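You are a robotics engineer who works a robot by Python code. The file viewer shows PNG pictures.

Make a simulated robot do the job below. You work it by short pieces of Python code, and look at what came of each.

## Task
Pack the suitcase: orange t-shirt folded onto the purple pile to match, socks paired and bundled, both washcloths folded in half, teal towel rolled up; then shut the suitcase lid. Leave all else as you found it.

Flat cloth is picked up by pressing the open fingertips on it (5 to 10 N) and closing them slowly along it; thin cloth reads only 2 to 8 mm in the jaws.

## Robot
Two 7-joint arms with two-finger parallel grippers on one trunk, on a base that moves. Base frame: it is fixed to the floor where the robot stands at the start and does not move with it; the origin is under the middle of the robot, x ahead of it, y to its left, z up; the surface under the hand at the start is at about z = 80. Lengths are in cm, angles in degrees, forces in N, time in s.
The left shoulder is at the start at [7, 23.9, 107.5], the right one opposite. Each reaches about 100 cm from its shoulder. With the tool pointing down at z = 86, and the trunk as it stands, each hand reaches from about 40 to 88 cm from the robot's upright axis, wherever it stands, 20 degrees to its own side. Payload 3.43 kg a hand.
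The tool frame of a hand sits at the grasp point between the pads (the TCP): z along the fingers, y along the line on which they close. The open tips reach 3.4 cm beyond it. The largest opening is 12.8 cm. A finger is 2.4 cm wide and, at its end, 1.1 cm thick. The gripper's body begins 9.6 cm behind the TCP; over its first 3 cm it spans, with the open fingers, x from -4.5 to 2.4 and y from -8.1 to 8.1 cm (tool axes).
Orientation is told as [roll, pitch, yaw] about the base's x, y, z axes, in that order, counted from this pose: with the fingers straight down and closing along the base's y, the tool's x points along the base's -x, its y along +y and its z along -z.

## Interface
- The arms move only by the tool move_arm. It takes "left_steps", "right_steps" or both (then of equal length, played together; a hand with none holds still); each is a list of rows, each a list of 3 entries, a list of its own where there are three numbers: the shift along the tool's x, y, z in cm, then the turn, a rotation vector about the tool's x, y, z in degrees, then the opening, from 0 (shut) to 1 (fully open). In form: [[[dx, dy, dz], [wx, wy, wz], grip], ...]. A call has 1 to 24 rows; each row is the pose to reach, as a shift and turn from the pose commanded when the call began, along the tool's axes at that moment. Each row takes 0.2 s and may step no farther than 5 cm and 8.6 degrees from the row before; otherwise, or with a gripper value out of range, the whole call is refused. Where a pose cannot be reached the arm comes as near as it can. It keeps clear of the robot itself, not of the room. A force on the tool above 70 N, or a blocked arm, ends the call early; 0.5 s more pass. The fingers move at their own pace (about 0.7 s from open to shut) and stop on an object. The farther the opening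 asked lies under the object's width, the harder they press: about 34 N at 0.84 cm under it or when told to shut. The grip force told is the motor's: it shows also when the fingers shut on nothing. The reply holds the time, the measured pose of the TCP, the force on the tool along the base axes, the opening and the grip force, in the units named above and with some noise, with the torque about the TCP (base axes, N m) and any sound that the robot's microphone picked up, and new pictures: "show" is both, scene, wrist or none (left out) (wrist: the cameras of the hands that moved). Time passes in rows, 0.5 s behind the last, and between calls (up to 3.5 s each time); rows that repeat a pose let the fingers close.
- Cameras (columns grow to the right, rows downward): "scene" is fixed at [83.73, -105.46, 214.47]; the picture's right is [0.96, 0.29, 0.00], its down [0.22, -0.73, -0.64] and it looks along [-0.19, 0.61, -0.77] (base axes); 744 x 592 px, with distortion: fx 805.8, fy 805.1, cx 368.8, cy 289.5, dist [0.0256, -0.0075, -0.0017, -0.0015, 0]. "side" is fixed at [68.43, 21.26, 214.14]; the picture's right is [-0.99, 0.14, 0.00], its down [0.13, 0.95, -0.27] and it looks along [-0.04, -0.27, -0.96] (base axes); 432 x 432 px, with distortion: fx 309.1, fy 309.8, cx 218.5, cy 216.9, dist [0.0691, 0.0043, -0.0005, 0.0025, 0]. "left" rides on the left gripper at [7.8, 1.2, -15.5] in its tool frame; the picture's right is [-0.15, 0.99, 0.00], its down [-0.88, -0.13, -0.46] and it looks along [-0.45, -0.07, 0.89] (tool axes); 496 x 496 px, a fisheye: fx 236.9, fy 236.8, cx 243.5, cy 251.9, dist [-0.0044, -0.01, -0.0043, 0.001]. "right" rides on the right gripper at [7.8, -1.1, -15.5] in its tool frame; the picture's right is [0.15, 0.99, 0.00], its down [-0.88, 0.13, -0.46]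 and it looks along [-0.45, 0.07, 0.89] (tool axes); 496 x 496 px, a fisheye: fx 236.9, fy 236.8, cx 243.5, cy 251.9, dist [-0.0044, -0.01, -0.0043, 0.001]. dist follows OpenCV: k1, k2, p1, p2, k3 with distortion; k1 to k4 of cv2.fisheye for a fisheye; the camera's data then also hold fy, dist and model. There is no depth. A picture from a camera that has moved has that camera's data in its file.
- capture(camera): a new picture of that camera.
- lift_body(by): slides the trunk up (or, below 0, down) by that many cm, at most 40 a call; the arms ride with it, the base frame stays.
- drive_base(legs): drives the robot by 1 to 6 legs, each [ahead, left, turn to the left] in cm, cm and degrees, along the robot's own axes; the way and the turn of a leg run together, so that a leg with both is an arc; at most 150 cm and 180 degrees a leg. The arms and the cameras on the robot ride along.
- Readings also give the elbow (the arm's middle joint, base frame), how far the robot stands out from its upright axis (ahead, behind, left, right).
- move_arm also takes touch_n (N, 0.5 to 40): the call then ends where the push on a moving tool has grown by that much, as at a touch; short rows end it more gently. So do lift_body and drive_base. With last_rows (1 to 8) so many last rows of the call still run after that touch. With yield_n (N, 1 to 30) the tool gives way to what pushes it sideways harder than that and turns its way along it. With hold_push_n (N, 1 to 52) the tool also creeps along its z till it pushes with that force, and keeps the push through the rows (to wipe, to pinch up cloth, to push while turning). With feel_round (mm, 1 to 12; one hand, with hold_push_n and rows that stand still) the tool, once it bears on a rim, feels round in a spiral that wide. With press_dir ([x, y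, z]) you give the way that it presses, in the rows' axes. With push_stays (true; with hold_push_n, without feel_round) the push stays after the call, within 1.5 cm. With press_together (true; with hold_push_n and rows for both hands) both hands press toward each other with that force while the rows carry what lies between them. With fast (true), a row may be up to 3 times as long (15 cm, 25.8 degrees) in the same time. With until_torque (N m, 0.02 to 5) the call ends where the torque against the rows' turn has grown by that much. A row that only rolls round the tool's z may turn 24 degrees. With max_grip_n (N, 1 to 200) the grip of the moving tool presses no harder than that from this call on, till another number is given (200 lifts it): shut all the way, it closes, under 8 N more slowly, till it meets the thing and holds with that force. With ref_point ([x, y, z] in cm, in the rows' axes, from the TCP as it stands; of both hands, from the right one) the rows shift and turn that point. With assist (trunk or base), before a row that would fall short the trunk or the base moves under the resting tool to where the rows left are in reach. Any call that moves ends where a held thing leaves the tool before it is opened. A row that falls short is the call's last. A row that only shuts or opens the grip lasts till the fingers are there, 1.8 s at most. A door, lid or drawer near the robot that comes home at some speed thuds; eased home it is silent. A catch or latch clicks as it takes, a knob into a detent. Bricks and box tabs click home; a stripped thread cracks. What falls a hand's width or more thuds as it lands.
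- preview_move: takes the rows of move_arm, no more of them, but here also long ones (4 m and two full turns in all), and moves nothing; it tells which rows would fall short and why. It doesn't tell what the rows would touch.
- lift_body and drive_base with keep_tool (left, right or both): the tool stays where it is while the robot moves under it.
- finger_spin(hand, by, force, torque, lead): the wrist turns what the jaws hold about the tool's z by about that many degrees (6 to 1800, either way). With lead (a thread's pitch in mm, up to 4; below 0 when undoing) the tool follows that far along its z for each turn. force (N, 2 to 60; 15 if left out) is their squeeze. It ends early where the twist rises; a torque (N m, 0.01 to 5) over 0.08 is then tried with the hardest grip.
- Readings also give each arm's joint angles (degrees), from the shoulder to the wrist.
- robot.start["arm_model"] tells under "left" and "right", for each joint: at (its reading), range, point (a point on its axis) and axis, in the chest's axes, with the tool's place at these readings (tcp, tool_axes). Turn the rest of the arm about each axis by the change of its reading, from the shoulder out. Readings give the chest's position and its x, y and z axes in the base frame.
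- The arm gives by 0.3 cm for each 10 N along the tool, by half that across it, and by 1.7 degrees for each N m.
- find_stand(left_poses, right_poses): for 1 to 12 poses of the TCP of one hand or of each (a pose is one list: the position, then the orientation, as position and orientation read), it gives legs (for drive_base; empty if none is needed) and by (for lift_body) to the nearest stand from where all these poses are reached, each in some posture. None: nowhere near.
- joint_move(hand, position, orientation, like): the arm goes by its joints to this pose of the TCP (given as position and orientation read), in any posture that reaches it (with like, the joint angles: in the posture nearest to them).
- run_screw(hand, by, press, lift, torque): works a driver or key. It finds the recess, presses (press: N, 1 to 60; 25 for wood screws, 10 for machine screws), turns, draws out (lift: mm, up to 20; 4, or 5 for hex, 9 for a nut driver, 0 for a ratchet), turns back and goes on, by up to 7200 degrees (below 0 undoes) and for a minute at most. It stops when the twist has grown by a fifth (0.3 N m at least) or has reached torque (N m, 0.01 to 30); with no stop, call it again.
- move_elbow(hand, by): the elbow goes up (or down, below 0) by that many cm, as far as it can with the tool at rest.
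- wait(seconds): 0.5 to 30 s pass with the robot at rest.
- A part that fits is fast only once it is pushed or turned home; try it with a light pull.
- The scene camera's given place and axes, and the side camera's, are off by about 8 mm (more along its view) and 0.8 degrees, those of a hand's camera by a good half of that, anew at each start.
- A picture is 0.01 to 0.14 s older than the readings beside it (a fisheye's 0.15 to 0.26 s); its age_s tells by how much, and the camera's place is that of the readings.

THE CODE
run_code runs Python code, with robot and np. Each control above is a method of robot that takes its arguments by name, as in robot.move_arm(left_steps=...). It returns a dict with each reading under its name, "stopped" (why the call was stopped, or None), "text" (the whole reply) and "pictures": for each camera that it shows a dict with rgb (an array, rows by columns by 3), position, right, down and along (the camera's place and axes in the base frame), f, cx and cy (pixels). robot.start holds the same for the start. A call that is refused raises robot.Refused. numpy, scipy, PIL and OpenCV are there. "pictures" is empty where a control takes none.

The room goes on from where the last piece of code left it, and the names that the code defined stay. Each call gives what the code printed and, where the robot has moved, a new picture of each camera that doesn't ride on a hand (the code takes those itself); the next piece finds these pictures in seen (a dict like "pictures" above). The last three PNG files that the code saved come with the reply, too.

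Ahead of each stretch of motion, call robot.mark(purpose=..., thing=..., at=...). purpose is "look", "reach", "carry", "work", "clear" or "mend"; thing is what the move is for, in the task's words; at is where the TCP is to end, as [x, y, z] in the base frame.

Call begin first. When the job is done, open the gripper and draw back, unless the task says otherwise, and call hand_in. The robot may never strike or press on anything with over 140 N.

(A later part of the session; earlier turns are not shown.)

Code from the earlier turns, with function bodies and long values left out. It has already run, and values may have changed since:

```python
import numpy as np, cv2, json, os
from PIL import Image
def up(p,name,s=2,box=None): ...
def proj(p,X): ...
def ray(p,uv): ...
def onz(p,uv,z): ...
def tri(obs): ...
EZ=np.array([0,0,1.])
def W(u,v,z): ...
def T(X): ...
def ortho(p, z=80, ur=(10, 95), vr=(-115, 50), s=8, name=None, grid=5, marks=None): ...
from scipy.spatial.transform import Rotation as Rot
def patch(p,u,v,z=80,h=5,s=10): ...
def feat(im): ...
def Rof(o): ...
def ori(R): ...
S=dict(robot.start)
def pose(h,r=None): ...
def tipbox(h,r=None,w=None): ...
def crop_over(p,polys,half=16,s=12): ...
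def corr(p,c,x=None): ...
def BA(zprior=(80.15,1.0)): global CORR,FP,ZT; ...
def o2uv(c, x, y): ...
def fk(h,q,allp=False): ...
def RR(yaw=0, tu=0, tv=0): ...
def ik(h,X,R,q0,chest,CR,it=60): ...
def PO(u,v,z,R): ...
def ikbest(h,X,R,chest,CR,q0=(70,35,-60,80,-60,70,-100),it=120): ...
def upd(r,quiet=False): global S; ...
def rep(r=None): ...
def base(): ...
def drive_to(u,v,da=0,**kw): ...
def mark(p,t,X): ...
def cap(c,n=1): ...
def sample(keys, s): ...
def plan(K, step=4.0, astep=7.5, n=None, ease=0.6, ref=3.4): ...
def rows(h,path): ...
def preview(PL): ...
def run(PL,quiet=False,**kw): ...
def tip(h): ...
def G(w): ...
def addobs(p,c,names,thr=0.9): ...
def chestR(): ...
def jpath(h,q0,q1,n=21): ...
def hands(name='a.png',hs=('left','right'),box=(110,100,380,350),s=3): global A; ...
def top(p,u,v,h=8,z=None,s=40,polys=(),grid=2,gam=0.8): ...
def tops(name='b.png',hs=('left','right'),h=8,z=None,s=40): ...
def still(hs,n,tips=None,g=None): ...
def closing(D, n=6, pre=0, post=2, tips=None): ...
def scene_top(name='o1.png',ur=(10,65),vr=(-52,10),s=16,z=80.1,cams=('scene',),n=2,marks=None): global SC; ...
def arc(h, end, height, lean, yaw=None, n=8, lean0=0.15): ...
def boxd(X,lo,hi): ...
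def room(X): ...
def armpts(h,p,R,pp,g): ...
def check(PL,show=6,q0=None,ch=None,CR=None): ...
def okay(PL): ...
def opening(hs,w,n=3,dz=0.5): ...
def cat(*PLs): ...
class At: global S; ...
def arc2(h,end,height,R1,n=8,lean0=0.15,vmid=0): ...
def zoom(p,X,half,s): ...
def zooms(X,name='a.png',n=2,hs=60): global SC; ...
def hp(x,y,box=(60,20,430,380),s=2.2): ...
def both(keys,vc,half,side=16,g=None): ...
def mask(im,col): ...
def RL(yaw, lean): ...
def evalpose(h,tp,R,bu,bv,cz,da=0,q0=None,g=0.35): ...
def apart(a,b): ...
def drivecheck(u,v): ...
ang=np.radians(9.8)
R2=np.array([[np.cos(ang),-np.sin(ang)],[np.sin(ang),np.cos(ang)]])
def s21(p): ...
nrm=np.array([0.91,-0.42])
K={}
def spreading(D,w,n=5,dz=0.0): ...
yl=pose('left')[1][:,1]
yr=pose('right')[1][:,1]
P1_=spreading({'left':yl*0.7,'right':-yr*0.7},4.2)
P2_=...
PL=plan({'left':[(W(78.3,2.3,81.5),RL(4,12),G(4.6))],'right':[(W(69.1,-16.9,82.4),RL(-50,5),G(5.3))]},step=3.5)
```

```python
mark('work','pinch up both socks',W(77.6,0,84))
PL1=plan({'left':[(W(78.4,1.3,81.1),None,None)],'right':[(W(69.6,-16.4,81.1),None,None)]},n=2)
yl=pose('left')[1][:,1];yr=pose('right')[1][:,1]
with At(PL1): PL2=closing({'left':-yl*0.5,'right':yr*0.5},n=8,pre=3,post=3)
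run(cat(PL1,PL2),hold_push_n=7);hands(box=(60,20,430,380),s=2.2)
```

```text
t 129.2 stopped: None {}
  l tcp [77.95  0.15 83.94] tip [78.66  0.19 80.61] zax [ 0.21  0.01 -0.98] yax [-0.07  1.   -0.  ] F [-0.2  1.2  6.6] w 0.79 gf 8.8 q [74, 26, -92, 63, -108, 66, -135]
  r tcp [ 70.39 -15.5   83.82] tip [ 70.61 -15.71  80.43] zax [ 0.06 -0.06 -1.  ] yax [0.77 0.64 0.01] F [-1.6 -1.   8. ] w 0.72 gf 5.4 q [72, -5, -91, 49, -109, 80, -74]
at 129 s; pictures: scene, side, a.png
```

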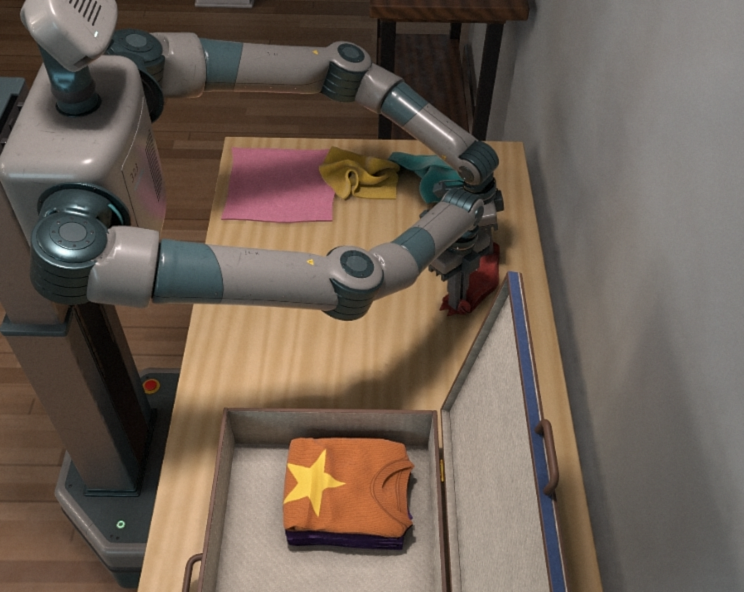

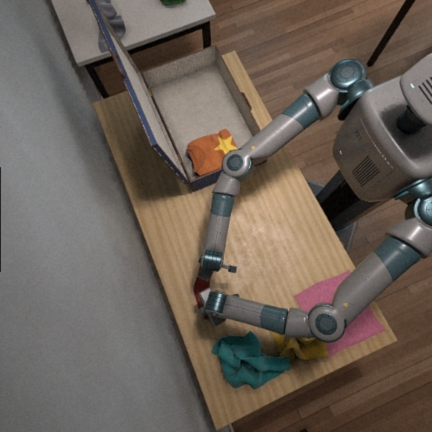

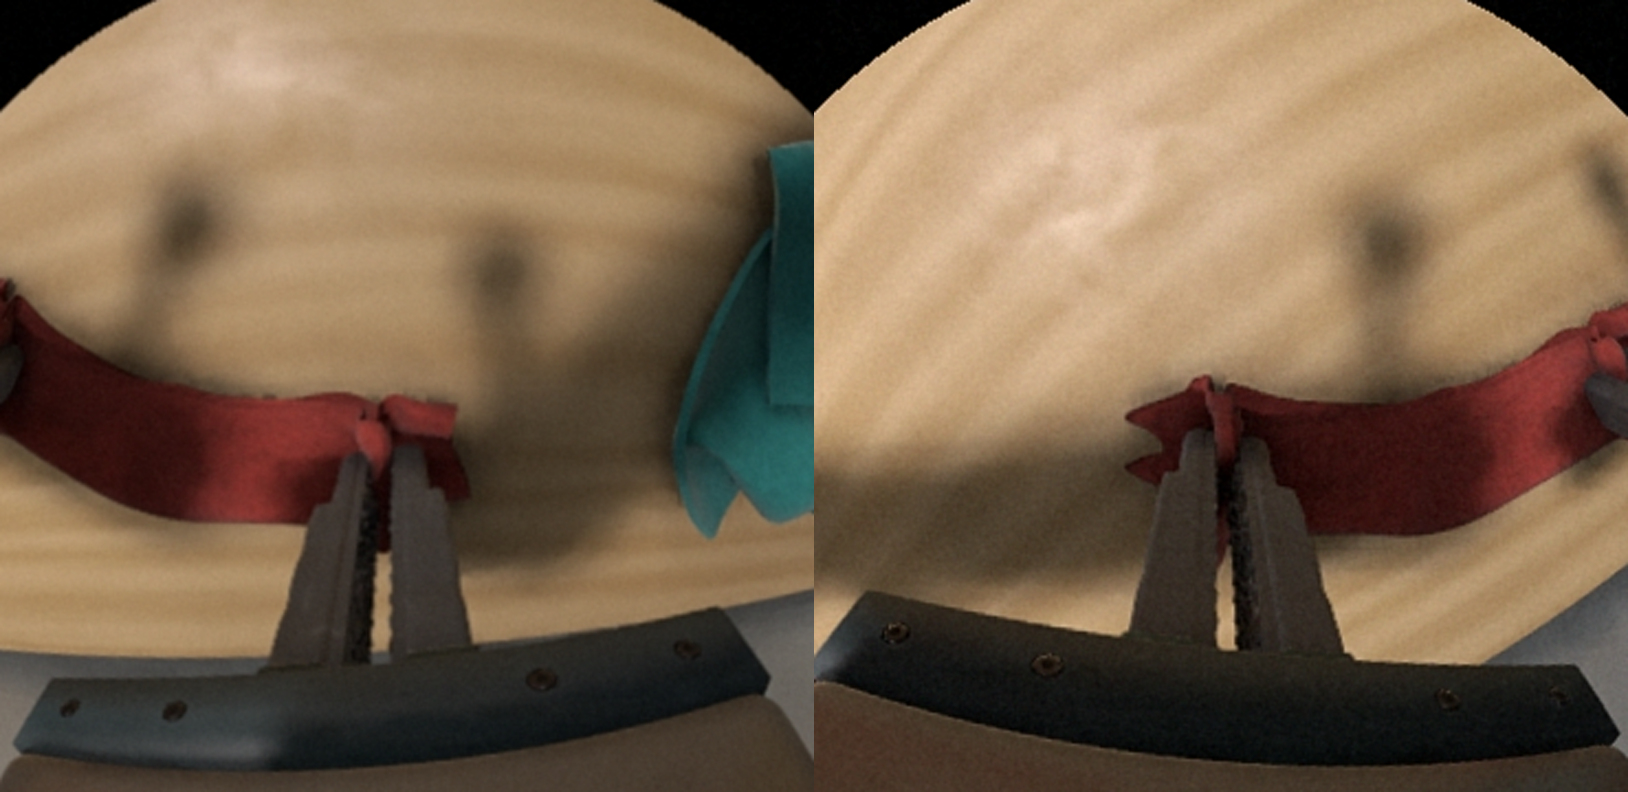

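```python
PL=plan({'left':[(W(76.5,0,81.6),RL(6,11),None),(W(63,-6,81.6),RL(20,5),None),(W(51,-13.1,81.1),RL(31,0),None)],
         'right':[(W(68.6,-16,81.5),RL(-48,5),None),(W(60,-23.5,81.6),RL(-34,2),None),(W(51,-30.9,81.1),RL(-23,0),None)]},step=3)
if okay(PL):
    mark('carry','paired socks',PL['left'][-1][0])
    run(PL);A={c:cap(c) for c in('left','right')}
    Image.fromarray(np.hstack([top(A[c],52,-22,16,80.5,24,tipbox('left')+tipbox('right')) for c in('left','right')])).save('b.png');zooms(W(52,-22,81),hs=70)
```

```text
chk left ikerr 0.0 margin (31, np.int64(6)) {} qend [68, 29, -93, 109, -112, 84, -67]
 chk right ikerr 0.0 margin (19, np.int64(2)) {} qend [70, 28, -95, 109, -111, 82, -74]
 chk arms apart 0.2 row 5
12 rows: every row is in reach
t 133.0 stopped: None {}
  l tcp [ 51.04 -13.19  84.16] tip [ 51.03 -13.18  80.76] zax [-0.  0. -1.] yax [-0.52  0.86  0.01] F [1.  0.3 1.5] w 0.76 gf 7.8 q [68, 29, -93, 109, -113, 84, -67]
  r tcp [ 51.13 -30.91  84.29] tip [ 51.12 -30.92  80.89] zax [-0. -0. -1.] yax [ 0.39  0.92 -0.  ] F [0.  0.1 1. ] w 0.69 gf 4.8 q [71, 28, -96, 109, -111, 82, -74]
at 133 s; pictures: scene, side, b.png, a.png
```

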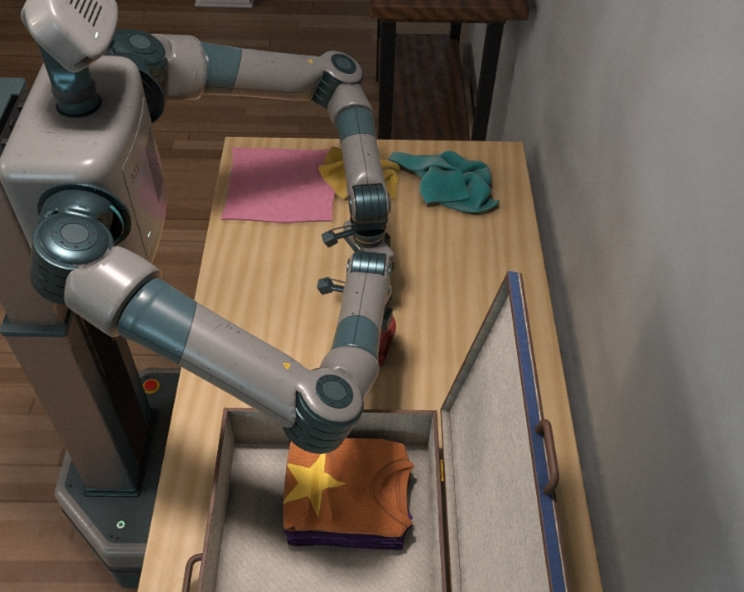

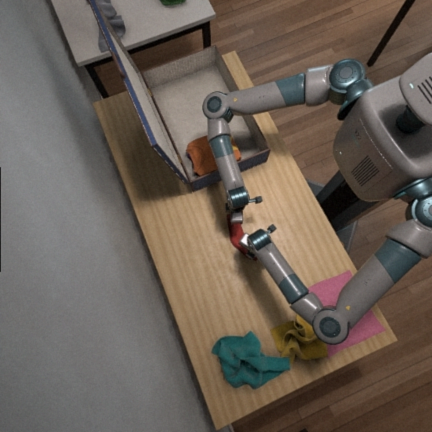

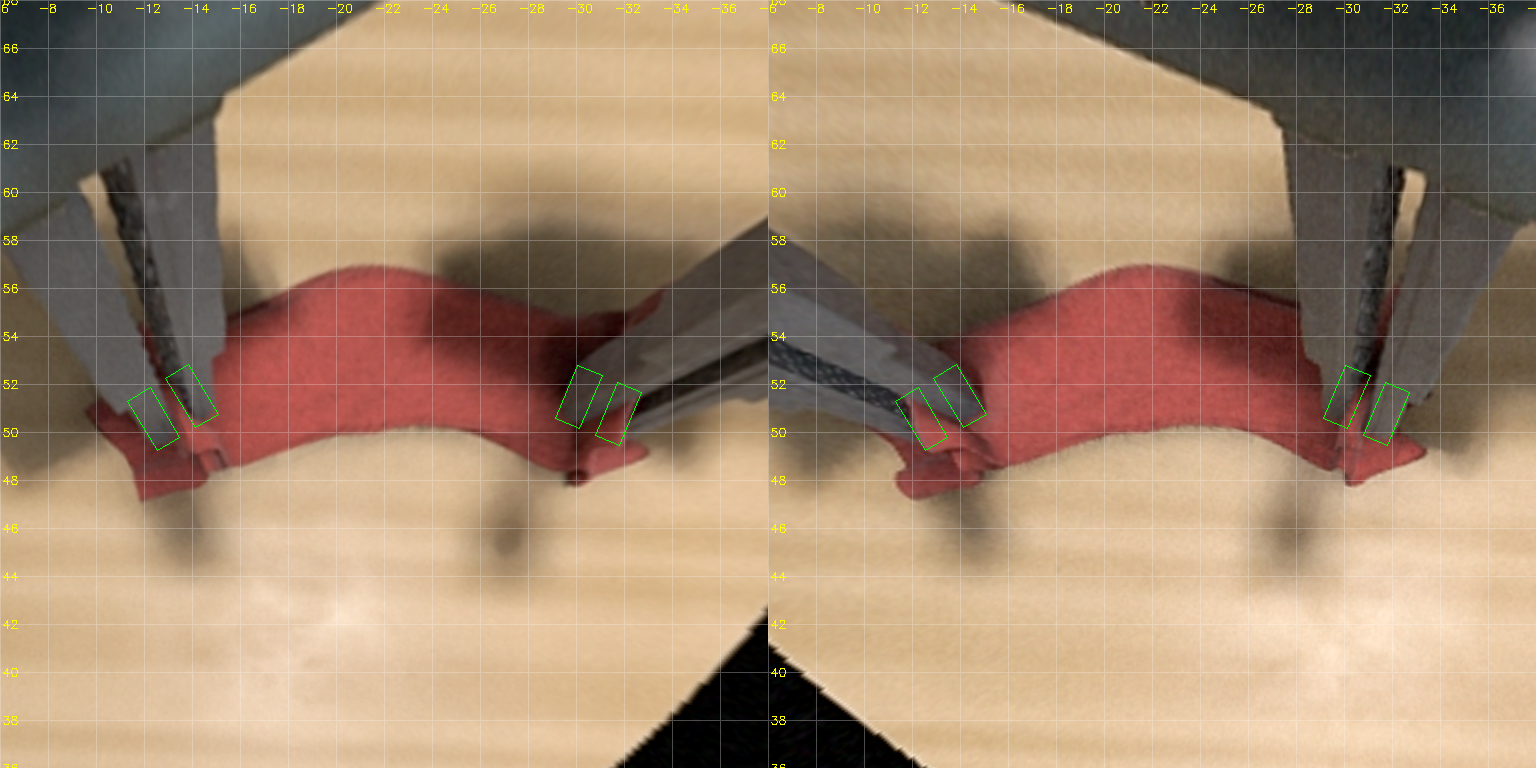

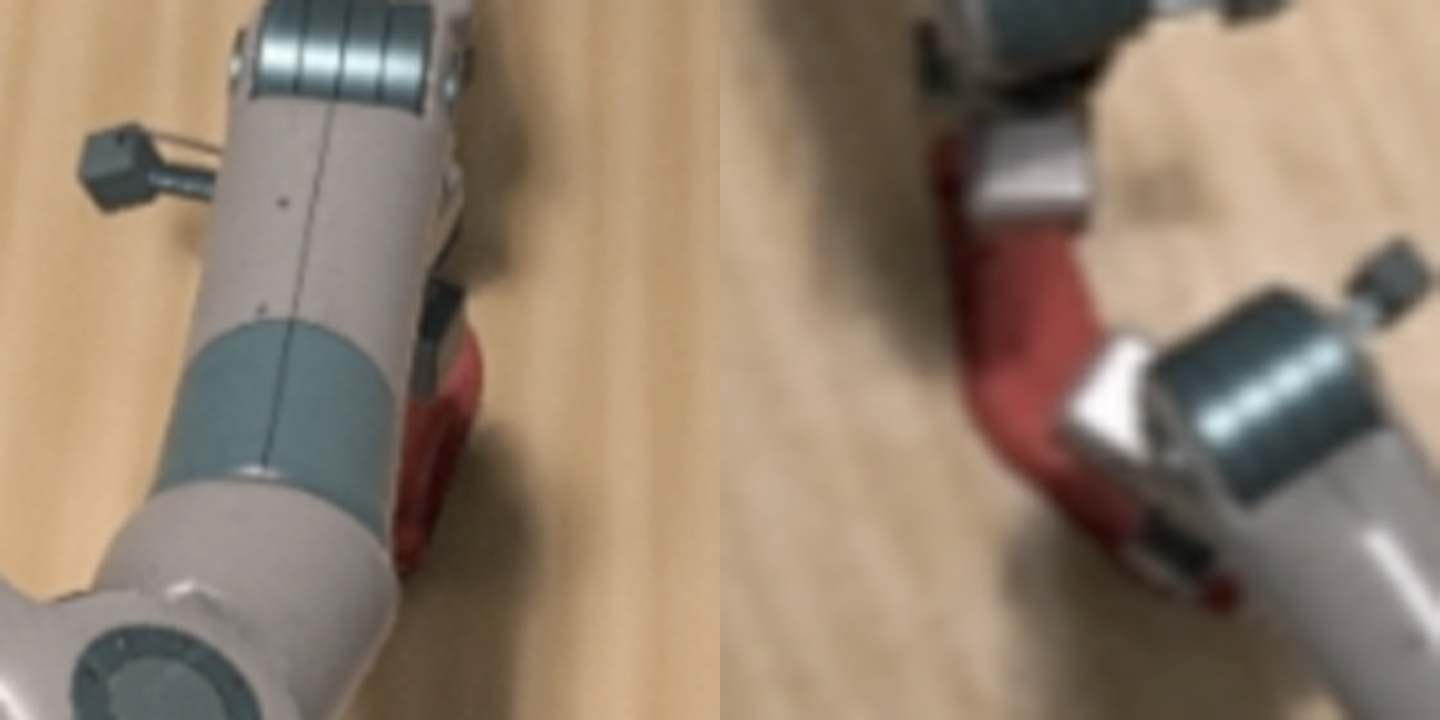

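```python
mark('clear','cuffs of the socks',W(47,4,95))
yl=pose('left')[1][:,1]
run(spreading({'left':yl*0.95},4.8,n=5),hold_push_n=3,quiet=True);print(tip('left'),S['left_force'])
a=tip('left')
KR=arc2('right',(53.0,-24.0,82.3),2.6,RL(-18,0)@Rot.from_euler('x',0).as_matrix(),n=4)
def RY(yaw,lean):
    # lean across the closing axis: positive = body toward tool +y
    return RR(yaw)@Rot.from_euler('x',lean,degrees=True).as_matrix()
print(T(RY(0,30)[:,2]))
KR=[(W(*tip('right')),None,None)]+arc2('right',(53.0,-24.0,82.3),2.6,RY(-18,38),n=4)
KL=[(W(a[0]-.3,a[1]+.5,84.5),None,None),(W(48,-5,88),RY(28,8),None),(W(47.5,1,91),RY(26,14),None),(W(47,7,93),RY(24,18),None),(W(47,10,94),RY(24,20),None)]
PL=plan({'left':KL,'right':KR},step=3,astep=6)
if okay(PL):
    mark('work','fold the toes of the socks in',PL['right'][-1][0])
    run(PL);hands('b.png',box=(60,20,430,380),s=2.2);zooms(W(52,-22,81),hs=70)
```

```text
[ 49.91781611 -11.24052125  80.45002589] [0.4, -1.1, 3.5]
[-2.44851732e-18 -5.00000000e-01 -8.66025404e-01]
 chk left ikerr 0.0 margin (14, np.int64(4)) {} qend [71, 76, -83, 127, -95, 64, -106]
 chk right ikerr 0.0 margin (8, np.int64(6)) {} qend [75, -7, -108, 65, -94, 107, -86]
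 chk arms apart 3.2 row 0
12 rows: every row is in reach
t 138.5 stopped: None {}
  l tcp [46.45 11.07 97.18] tip [46.93 10.03 93.98] zax [ 0.14 -0.31 -0.94] yax [-0.38  0.86 -0.34] F [ 0.4 -0.1 -0.2] w 4.79 gf 0.1 q [70, 76, -81, 128, -95, 66, -105]
  r tcp [ 53.7  -21.96  84.91] tip [ 53.04 -23.94  82.23] zax [-0.19 -0.58 -0.79] yax [ 0.24  0.75 -0.61] F [-0.8 -0.9  0.2] w 0.67 gf 3.8 q [79, -8, -115, 66, -87, 102, -86]
at 138 s; pictures: scene, side, b.png, a.png
```

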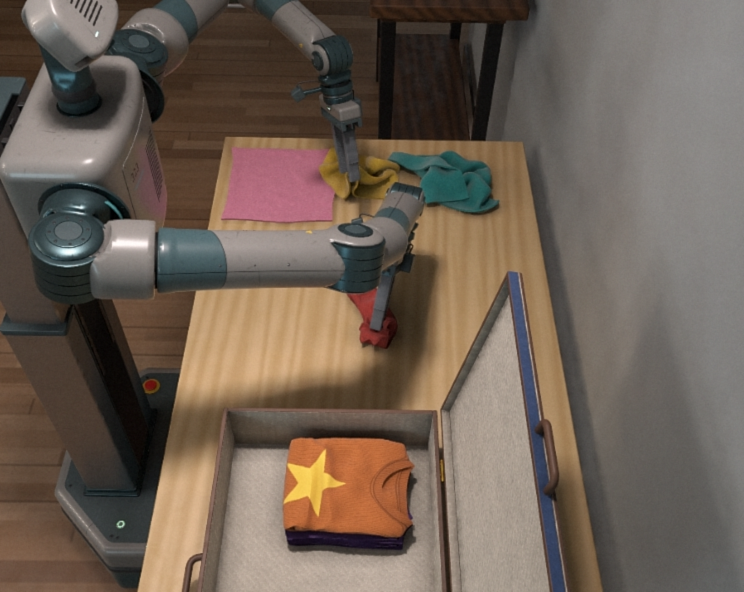

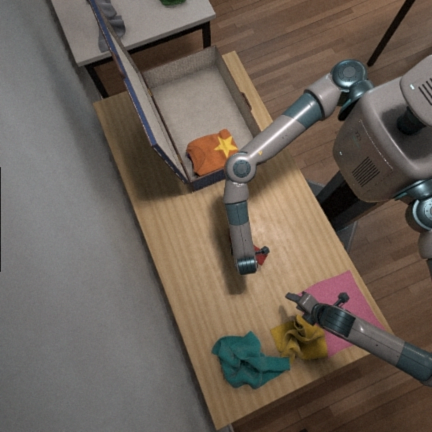

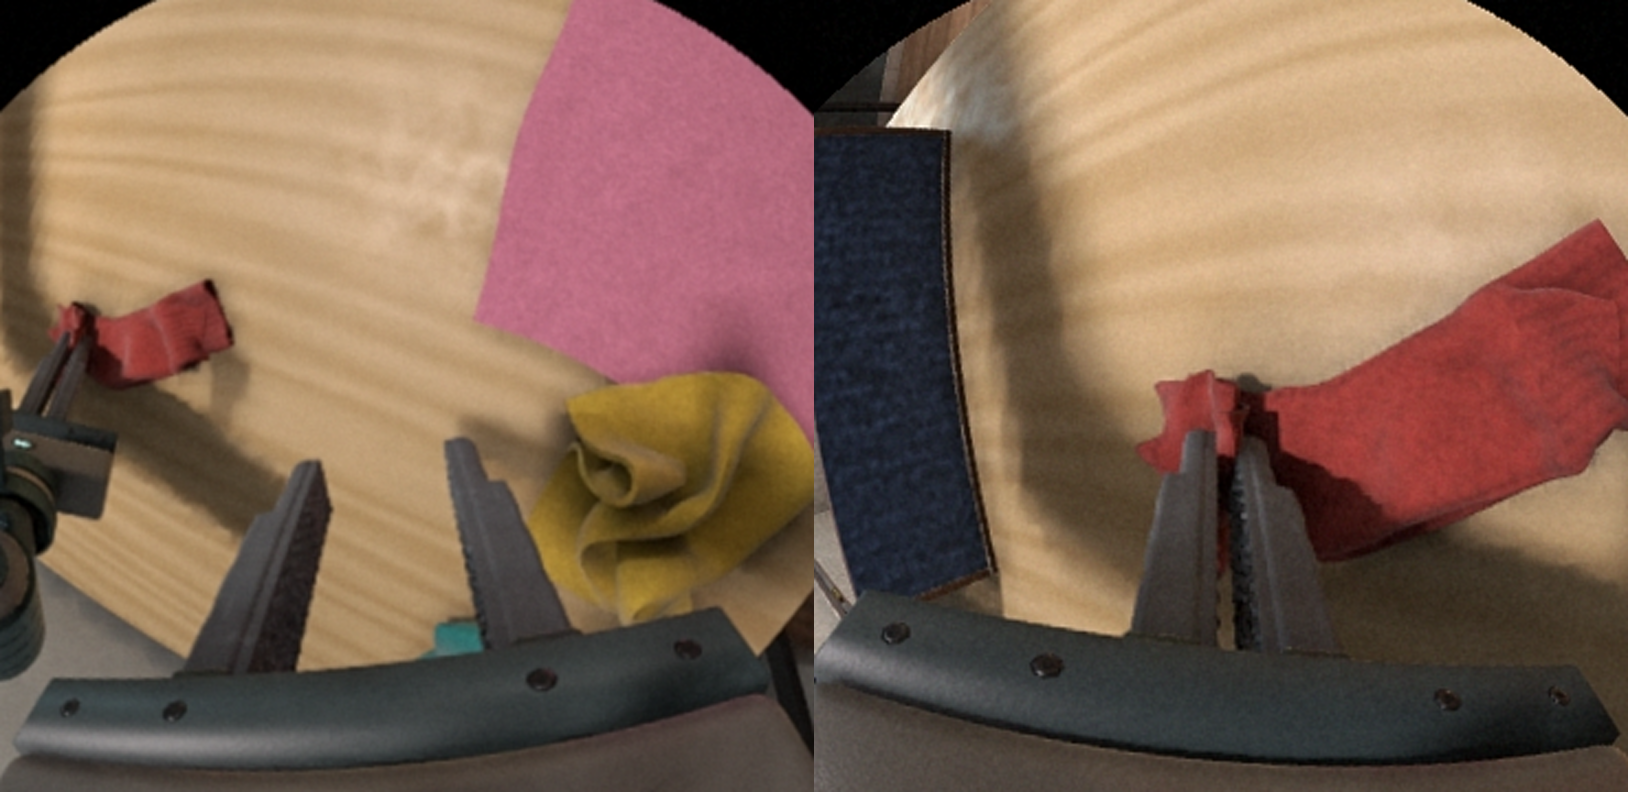

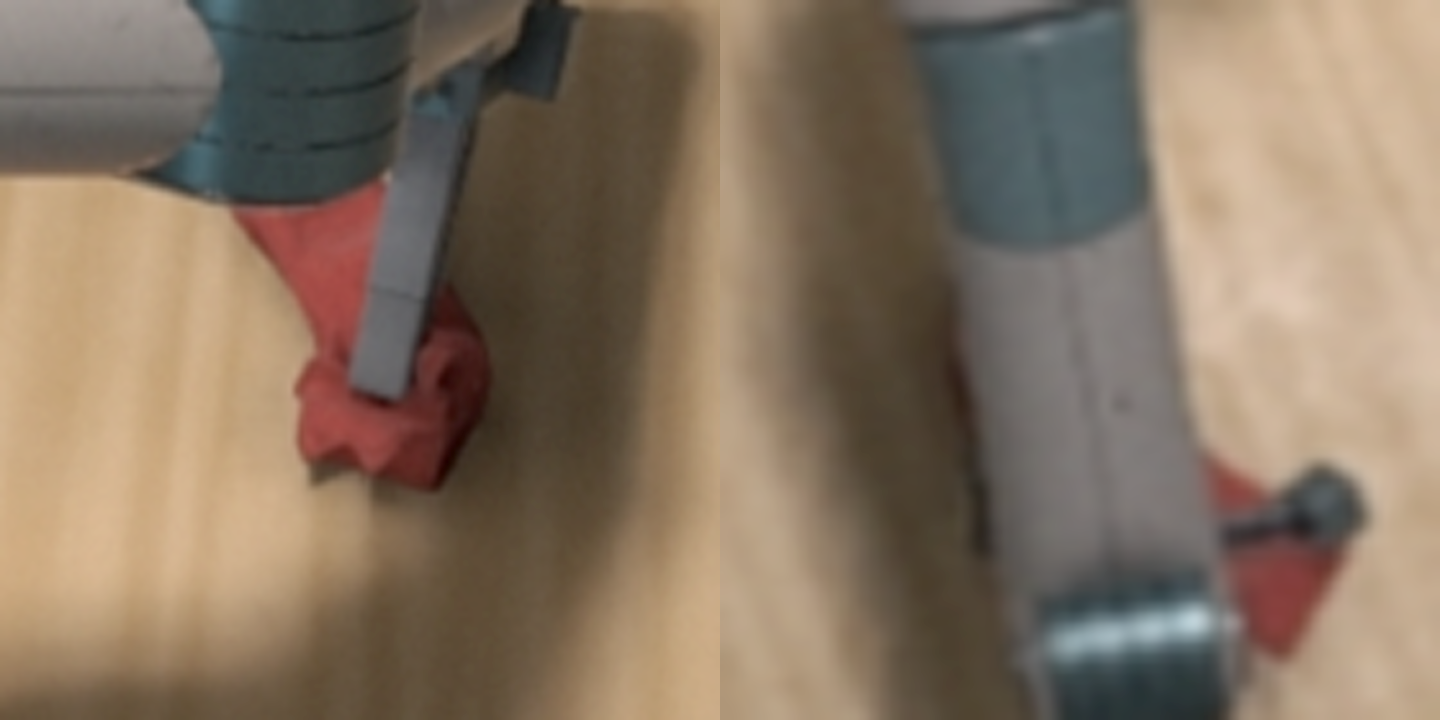

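```python
P1_=opening(['right'],2.6,3,0.5)
with At(P1_): P2_=plan({'right':[(W(53.7,-22.3,85.2),RY(-18,32),G(3.2)),(W(52.5,-26.3,86),RY(-18,0),G(4.6))]},step=3)
PL=cat(P1_,P2_)
if okay(PL):
    mark('reach','folded end of the socks',PL['right'][-1][0])
    run(PL);hands('b.png',box=(20,60,430,380),s=2);Image.fromarray(top(A['right'],51,-20,13,81.2,30,tipbox('right'))).save('a.png')
```

```text
chk right ikerr 0.0 margin (13, np.int64(6)) {} qend [83, 21, -104, 106, -101, 76, -75]
10 rows: every row is in reach
t 141.5 stopped: None {}
  l tcp [46.45 11.04 97.19] tip [46.93 10.   93.99] zax [ 0.14 -0.31 -0.94] yax [-0.38  0.86 -0.34] F [-0.4 -0.2  0.2] w 4.79 gf 0.2 q [70, 76, -81, 128, -95, 65, -105]
  r tcp [ 52.43 -26.29  89.44] tip [ 52.42 -26.3   86.04] zax [-0. -0. -1.] yax [ 0.3   0.95 -0.  ] F [0.4 0.4 0.4] w 4.44 gf 0.0 q [84, 21, -105, 107, -101, 76, -74]
at 142 s; pictures: scene, side, b.png, a.png
```

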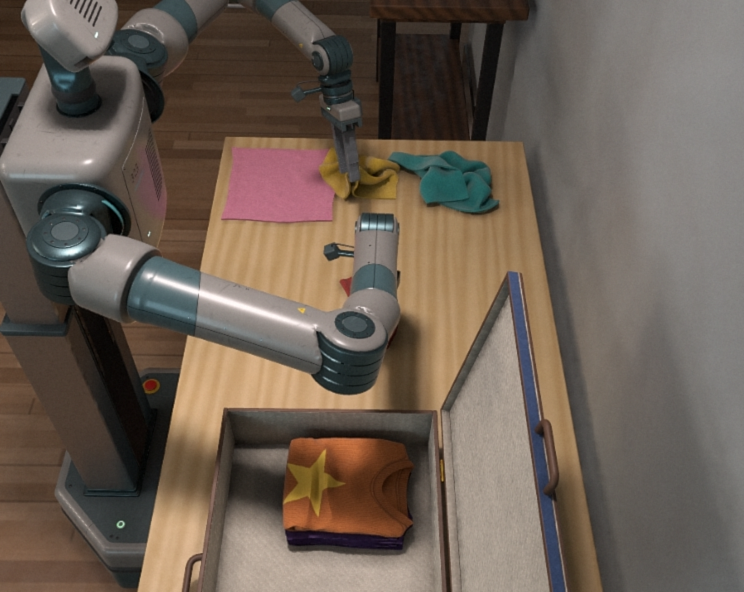

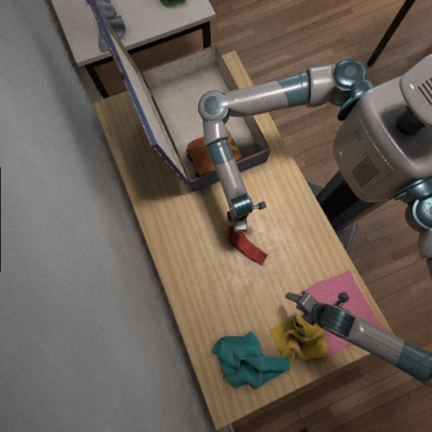

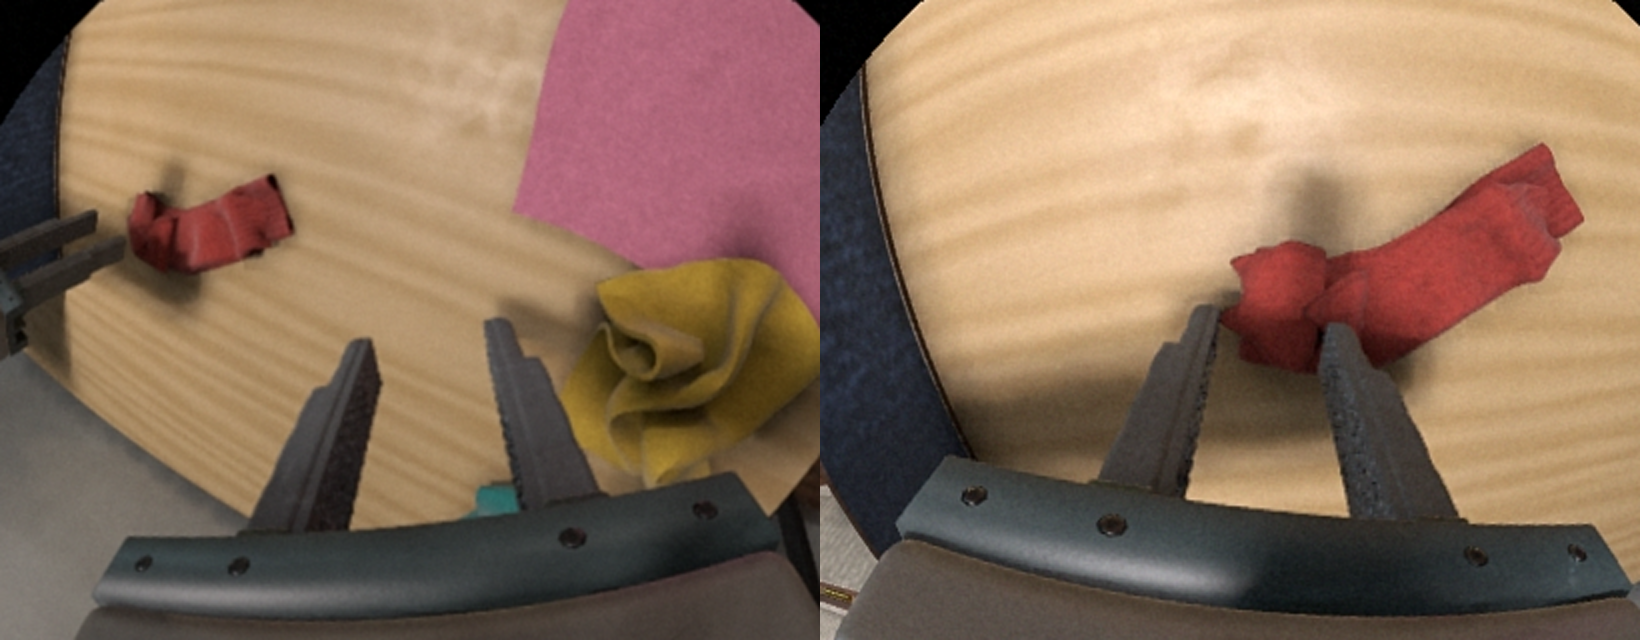

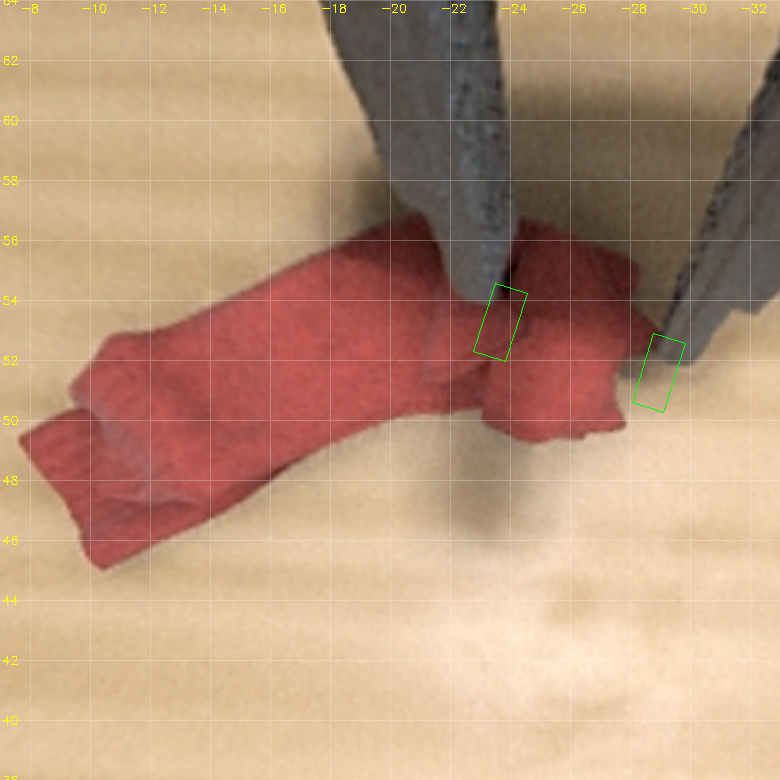

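```python
mark('work','roll the socks up',W(52.5,-19,85))
PL1=plan({'right':[(W(52.2,-26.5,81.7),None,G(5))]},step=2.5)
yr=pose('right')[1][:,1]
with At(PL1): PL2=closing({'right':yr*0.6},n=6,pre=3,post=2)
run(PL1,quiet=True);run(PL2,hold_push_n=4)
PL=plan({'right':arc2('right',(52.4,-18.3,82.6),3.2,RY(15,45),n=6)},step=2.5,astep=6.5)
if S['right_grip_width']>0.5 and okay(PL):
    run(PL);hands('b.png',box=(20,60,430,380),s=2);zooms(W(52,-22,81),hs=70)
```

```text
t 145.1 stopped: None {}
  l tcp [46.43 11.03 97.2 ] tip [46.91  9.99 94.  ] zax [ 0.14 -0.31 -0.94] yax [-0.38  0.86 -0.34] F [ 0.1 -0.1  0.1] w 4.79 gf 0.1 q [70, 76, -81, 128, -95, 65, -105]
  r tcp [ 52.64 -25.15  84.39] tip [ 52.61 -25.15  80.99] zax [-0.01 -0.   -1.  ] yax [ 0.31  0.95 -0.  ] F [-0.4 -1.1  3.9] w 0.82 gf 27.7 q [79, 18, -106, 102, -104, 73, -76]
 chk right ikerr 0.1 margin (3, np.int64(2)) {} qend [80, -20, -122, 70, -99, 104, -101]
11 rows: every row is in reach
t 147.9 stopped: None {}
  l tcp [46.44 11.06 97.2 ] tip [46.92 10.02 94.  ] zax [ 0.14 -0.31 -0.94] yax [-0.38  0.86 -0.34] F [0.  0.  0.2] w 4.79 gf 0.1 q [70, 76, -81, 128, -96, 66, -105]
  r tcp [ 51.82 -15.93  84.93] tip [ 52.44 -18.25  82.53] zax [ 0.18 -0.68 -0.71] yax [-0.18  0.68 -0.71] F [ 0.2 -1.9  0.2] w 0.76 gf 25.3 q [80, -20, -123, 70, -98, 103, -100]
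at 151 s; pictures: scene, side, b.png, a.png
```

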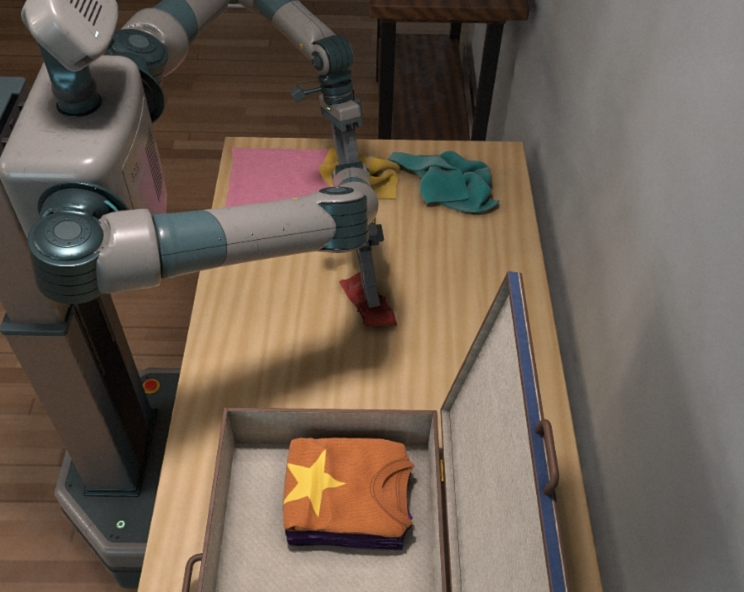

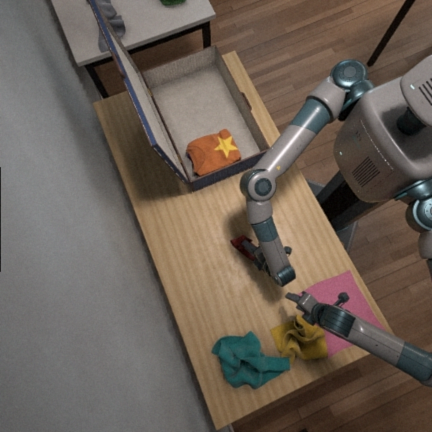

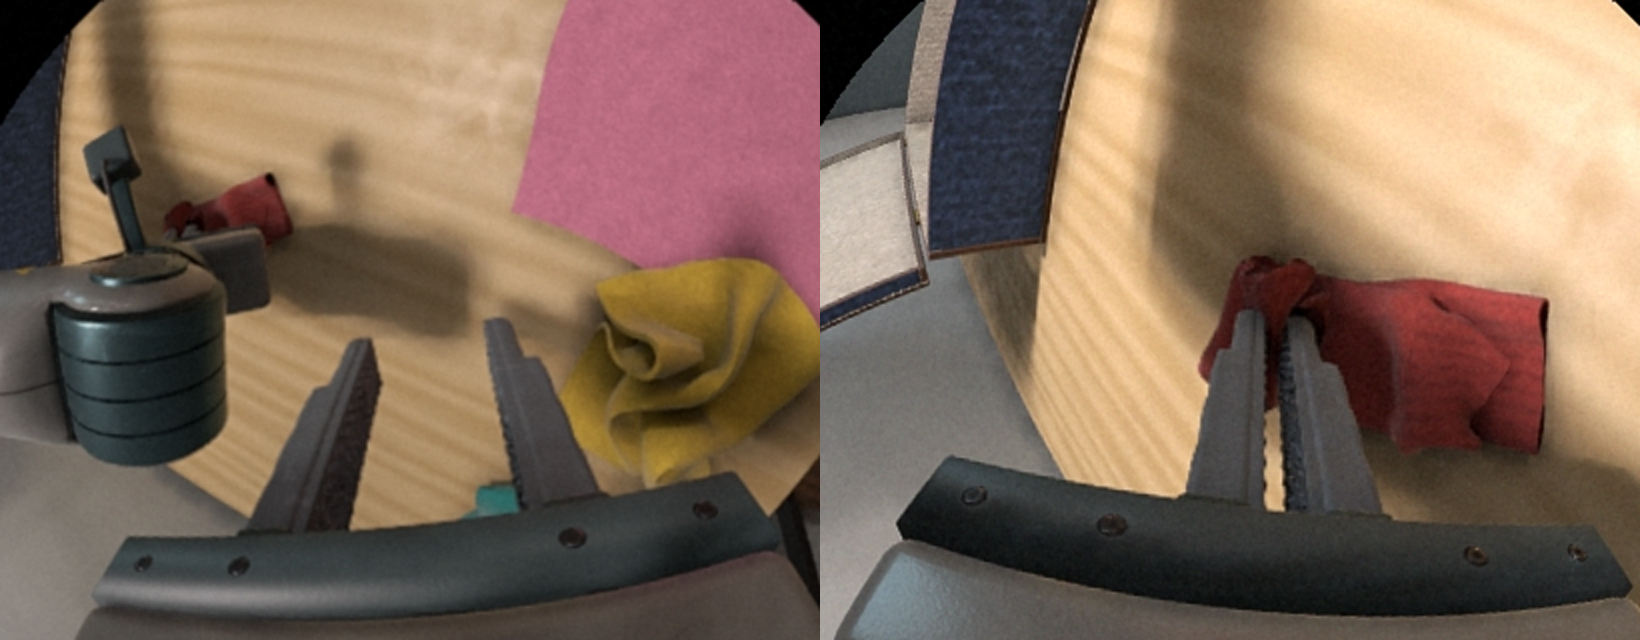

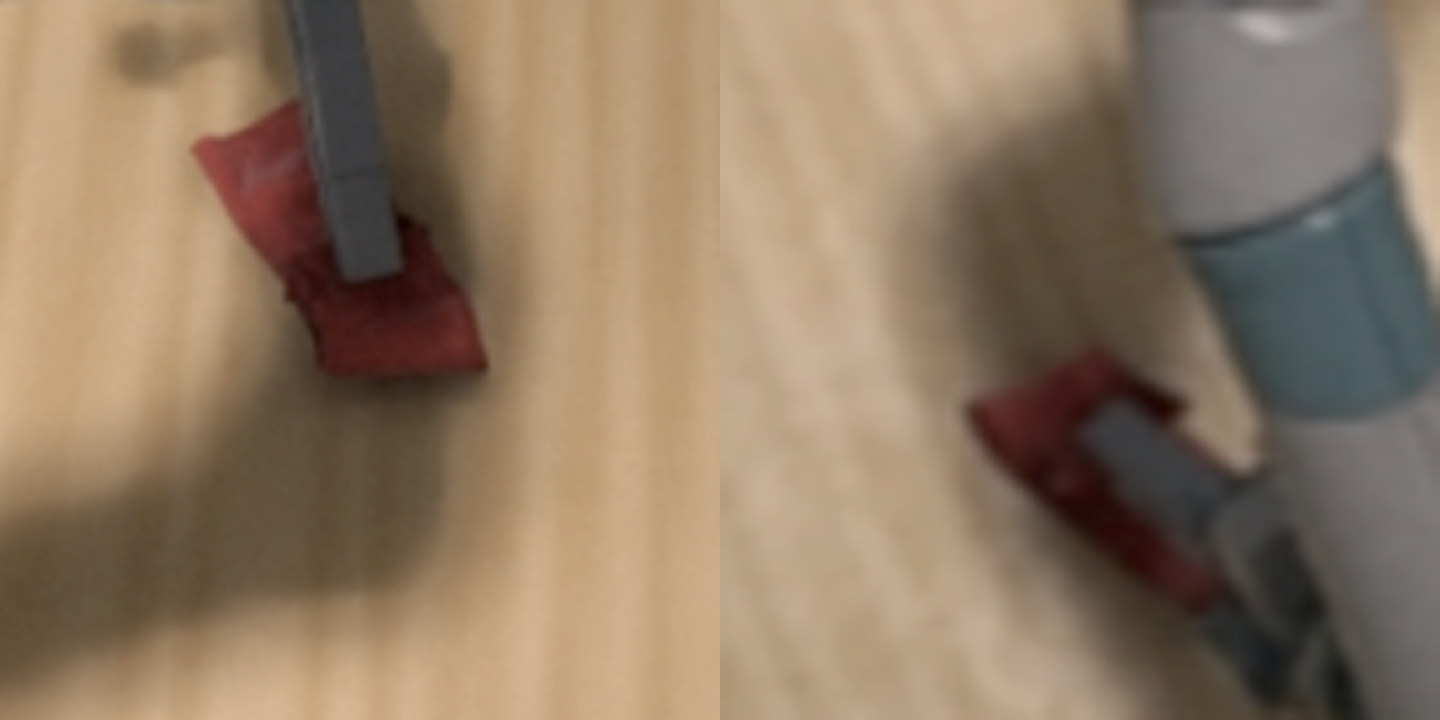

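```python
P1_=opening(['right'],2.8,3,0.6)
with At(P1_): P2_=plan({'right':[(W(52,-16.3,85.8),RY(15,38),G(3.4)),(W(53,-20.8,86.5),RY(15,0),G(5))]},step=3)
PL=cat(P1_,P2_)
if okay(PL):
    mark('reach','rolled end of the socks',PL['right'][-1][0])
    run(PL);hands('b.png',box=(20,60,430,380),s=2);Image.fromarray(top(A['right'],51,-17,11,81.2,34,tipbox('right'))).save('a.png')
```

```text
chk right ikerr 0.0 margin (3, np.int64(2)) {} qend [87, 13, -108, 101, -97, 72, -106]
11 rows: every row is in reach
t 157.7 stopped: None {}
  l tcp [46.43 11.13 97.16] tip [46.91 10.08 93.96] zax [ 0.14 -0.31 -0.94] yax [-0.38  0.86 -0.34] F [ 0.7 -0.  -0.6] w 4.79 gf 0.0 q [70, 77, -81, 128, -95, 65, -106]
  r tcp [ 52.95 -20.72  89.83] tip [ 52.97 -20.73  86.43] zax [ 0.01 -0.   -1.  ] yax [-0.26  0.97 -0.  ] F [ 0.1  0.3 -0.2] w 4.86 gf 0.0 q [84, 14, -104, 101, -99, 76, -105]
at 158 s; pictures: scene, side, b.png, a.png
```

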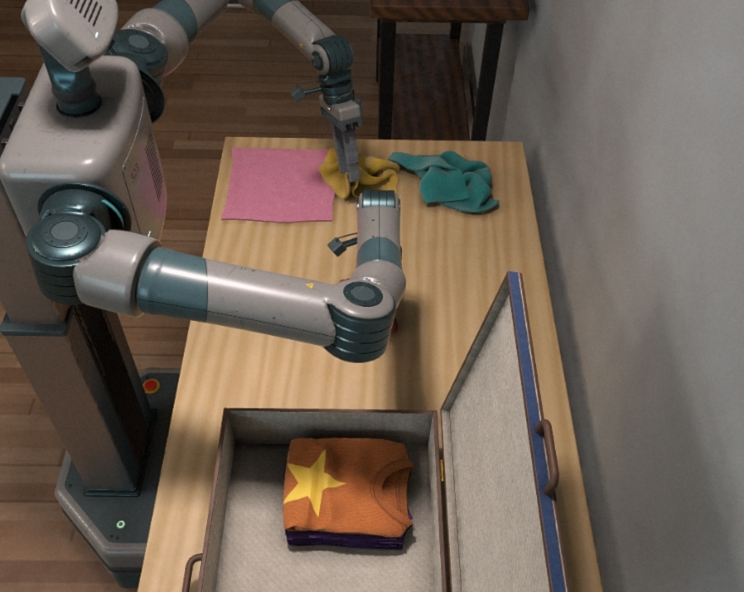

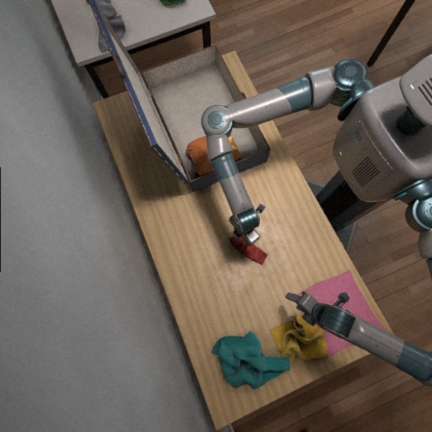

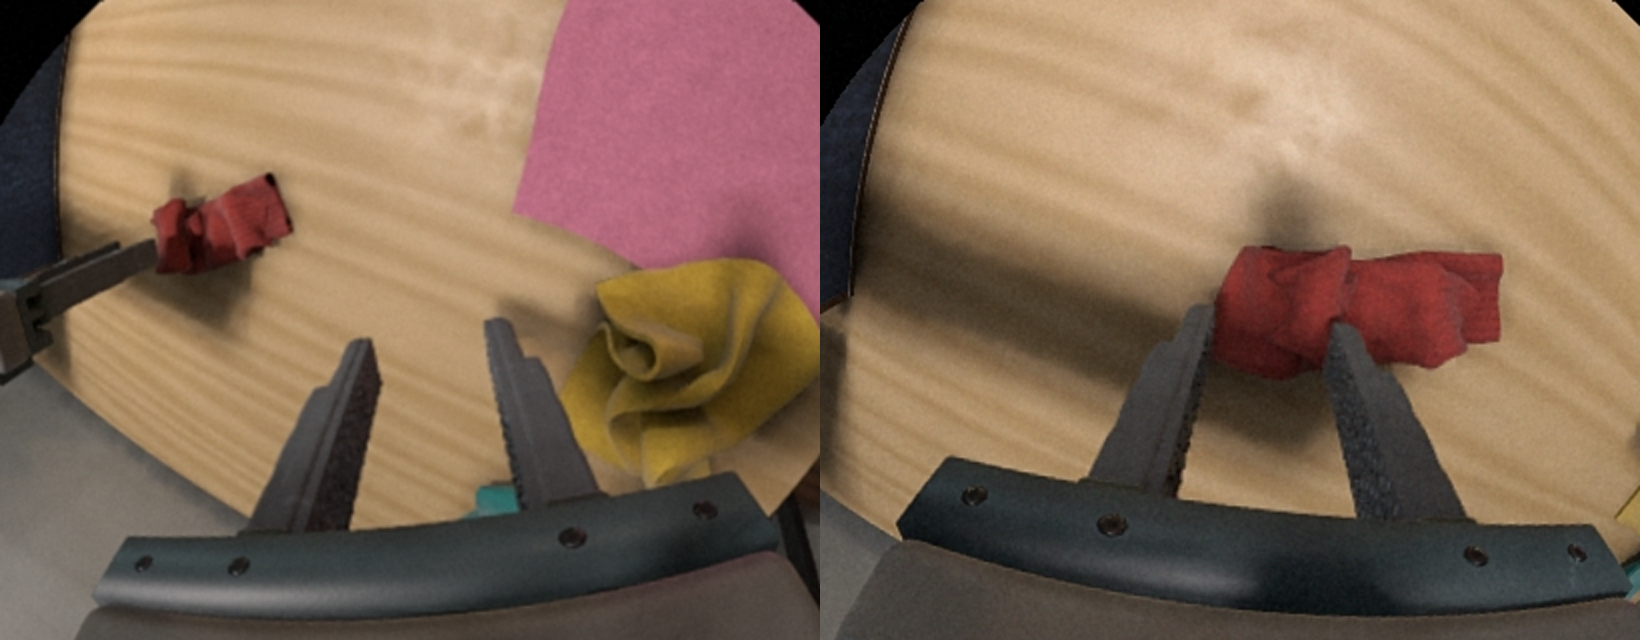

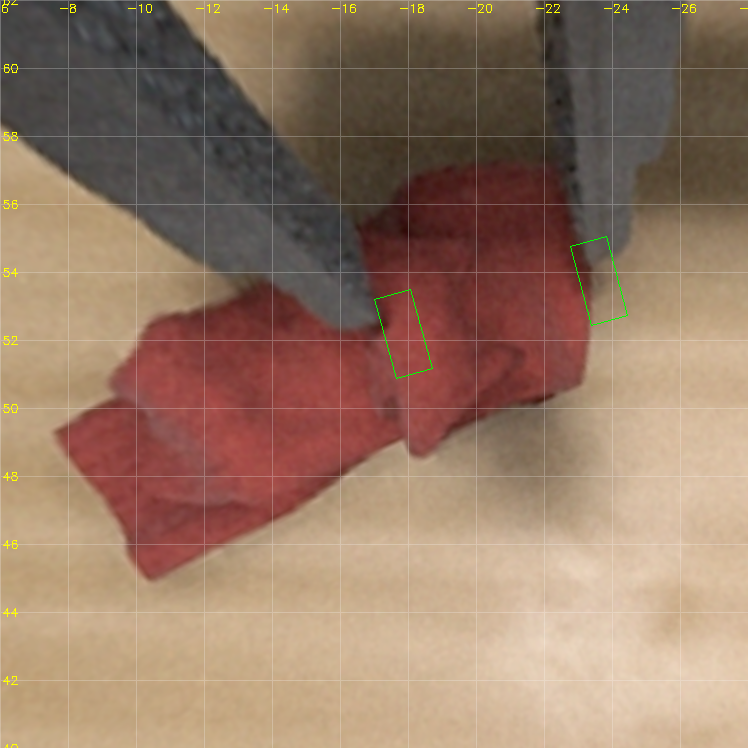

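```python
mark('work','roll the socks up',W(49.5,-11,85))
PL1=plan({'right':[(W(53.5,-21.8,82.0),RY(12,0),G(4.5))]},step=2.5)
run(PL1,quiet=True);yr=pose('right')[1][:,1]
run(closing({'right':yr*0.6},n=6,pre=3,post=2),hold_push_n=4)
PL=plan({'right':arc2('right',(49.9,-12.6,82.8),4.0,RY(30,42),n=6)},step=2.5,astep=6.5)
if S['right_grip_width']>0.5 and okay(PL):
    run(PL);hands('b.png',box=(20,60,430,380),s=2);zooms(W(52,-15,81),hs=70)
```

```text
t 161.4 stopped: None {}
  l tcp [46.43 11.08 97.18] tip [46.91 10.04 93.98] zax [ 0.14 -0.31 -0.94] yax [-0.38  0.86 -0.34] F [ 0.5 -0.2 -0.3] w 4.79 gf 0.1 q [70, 76, -81, 128, -95, 65, -105]
  r tcp [ 53.23 -20.66  84.71] tip [ 53.22 -20.67  81.31] zax [-0. -0. -1.] yax [-0.21  0.98 -0.  ] F [ 0.3 -1.2  3. ] w 0.6 gf 29.3 q [80, 12, -106, 97, -103, 73, -104]
 chk right ikerr 0.1 margin (1, np.int64(2)) {} qend [77, -22, -117, 76, -110, 106, -107]
10 rows: every row is in reach
t 163.9 stopped: None {}
  l tcp [46.44 11.06 97.18] tip [46.92 10.02 93.98] zax [ 0.14 -0.31 -0.94] yax [-0.38  0.86 -0.34] F [ 0.5  0.4 -0.7] w 4.79 gf 0.0 q [70, 76, -82, 128, -96, 65, -105]
  r tcp [ 48.84 -10.67  85.36] tip [ 49.95 -12.63  82.82] zax [ 0.33 -0.58 -0.75] yax [-0.37  0.65 -0.66] F [ 0.3 -1.5  0.4] w 0.58 gf 28.9 q [80, -23, -120, 76, -105, 102, -105]
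at 165 s; pictures: scene, side, b.png, a.png
```

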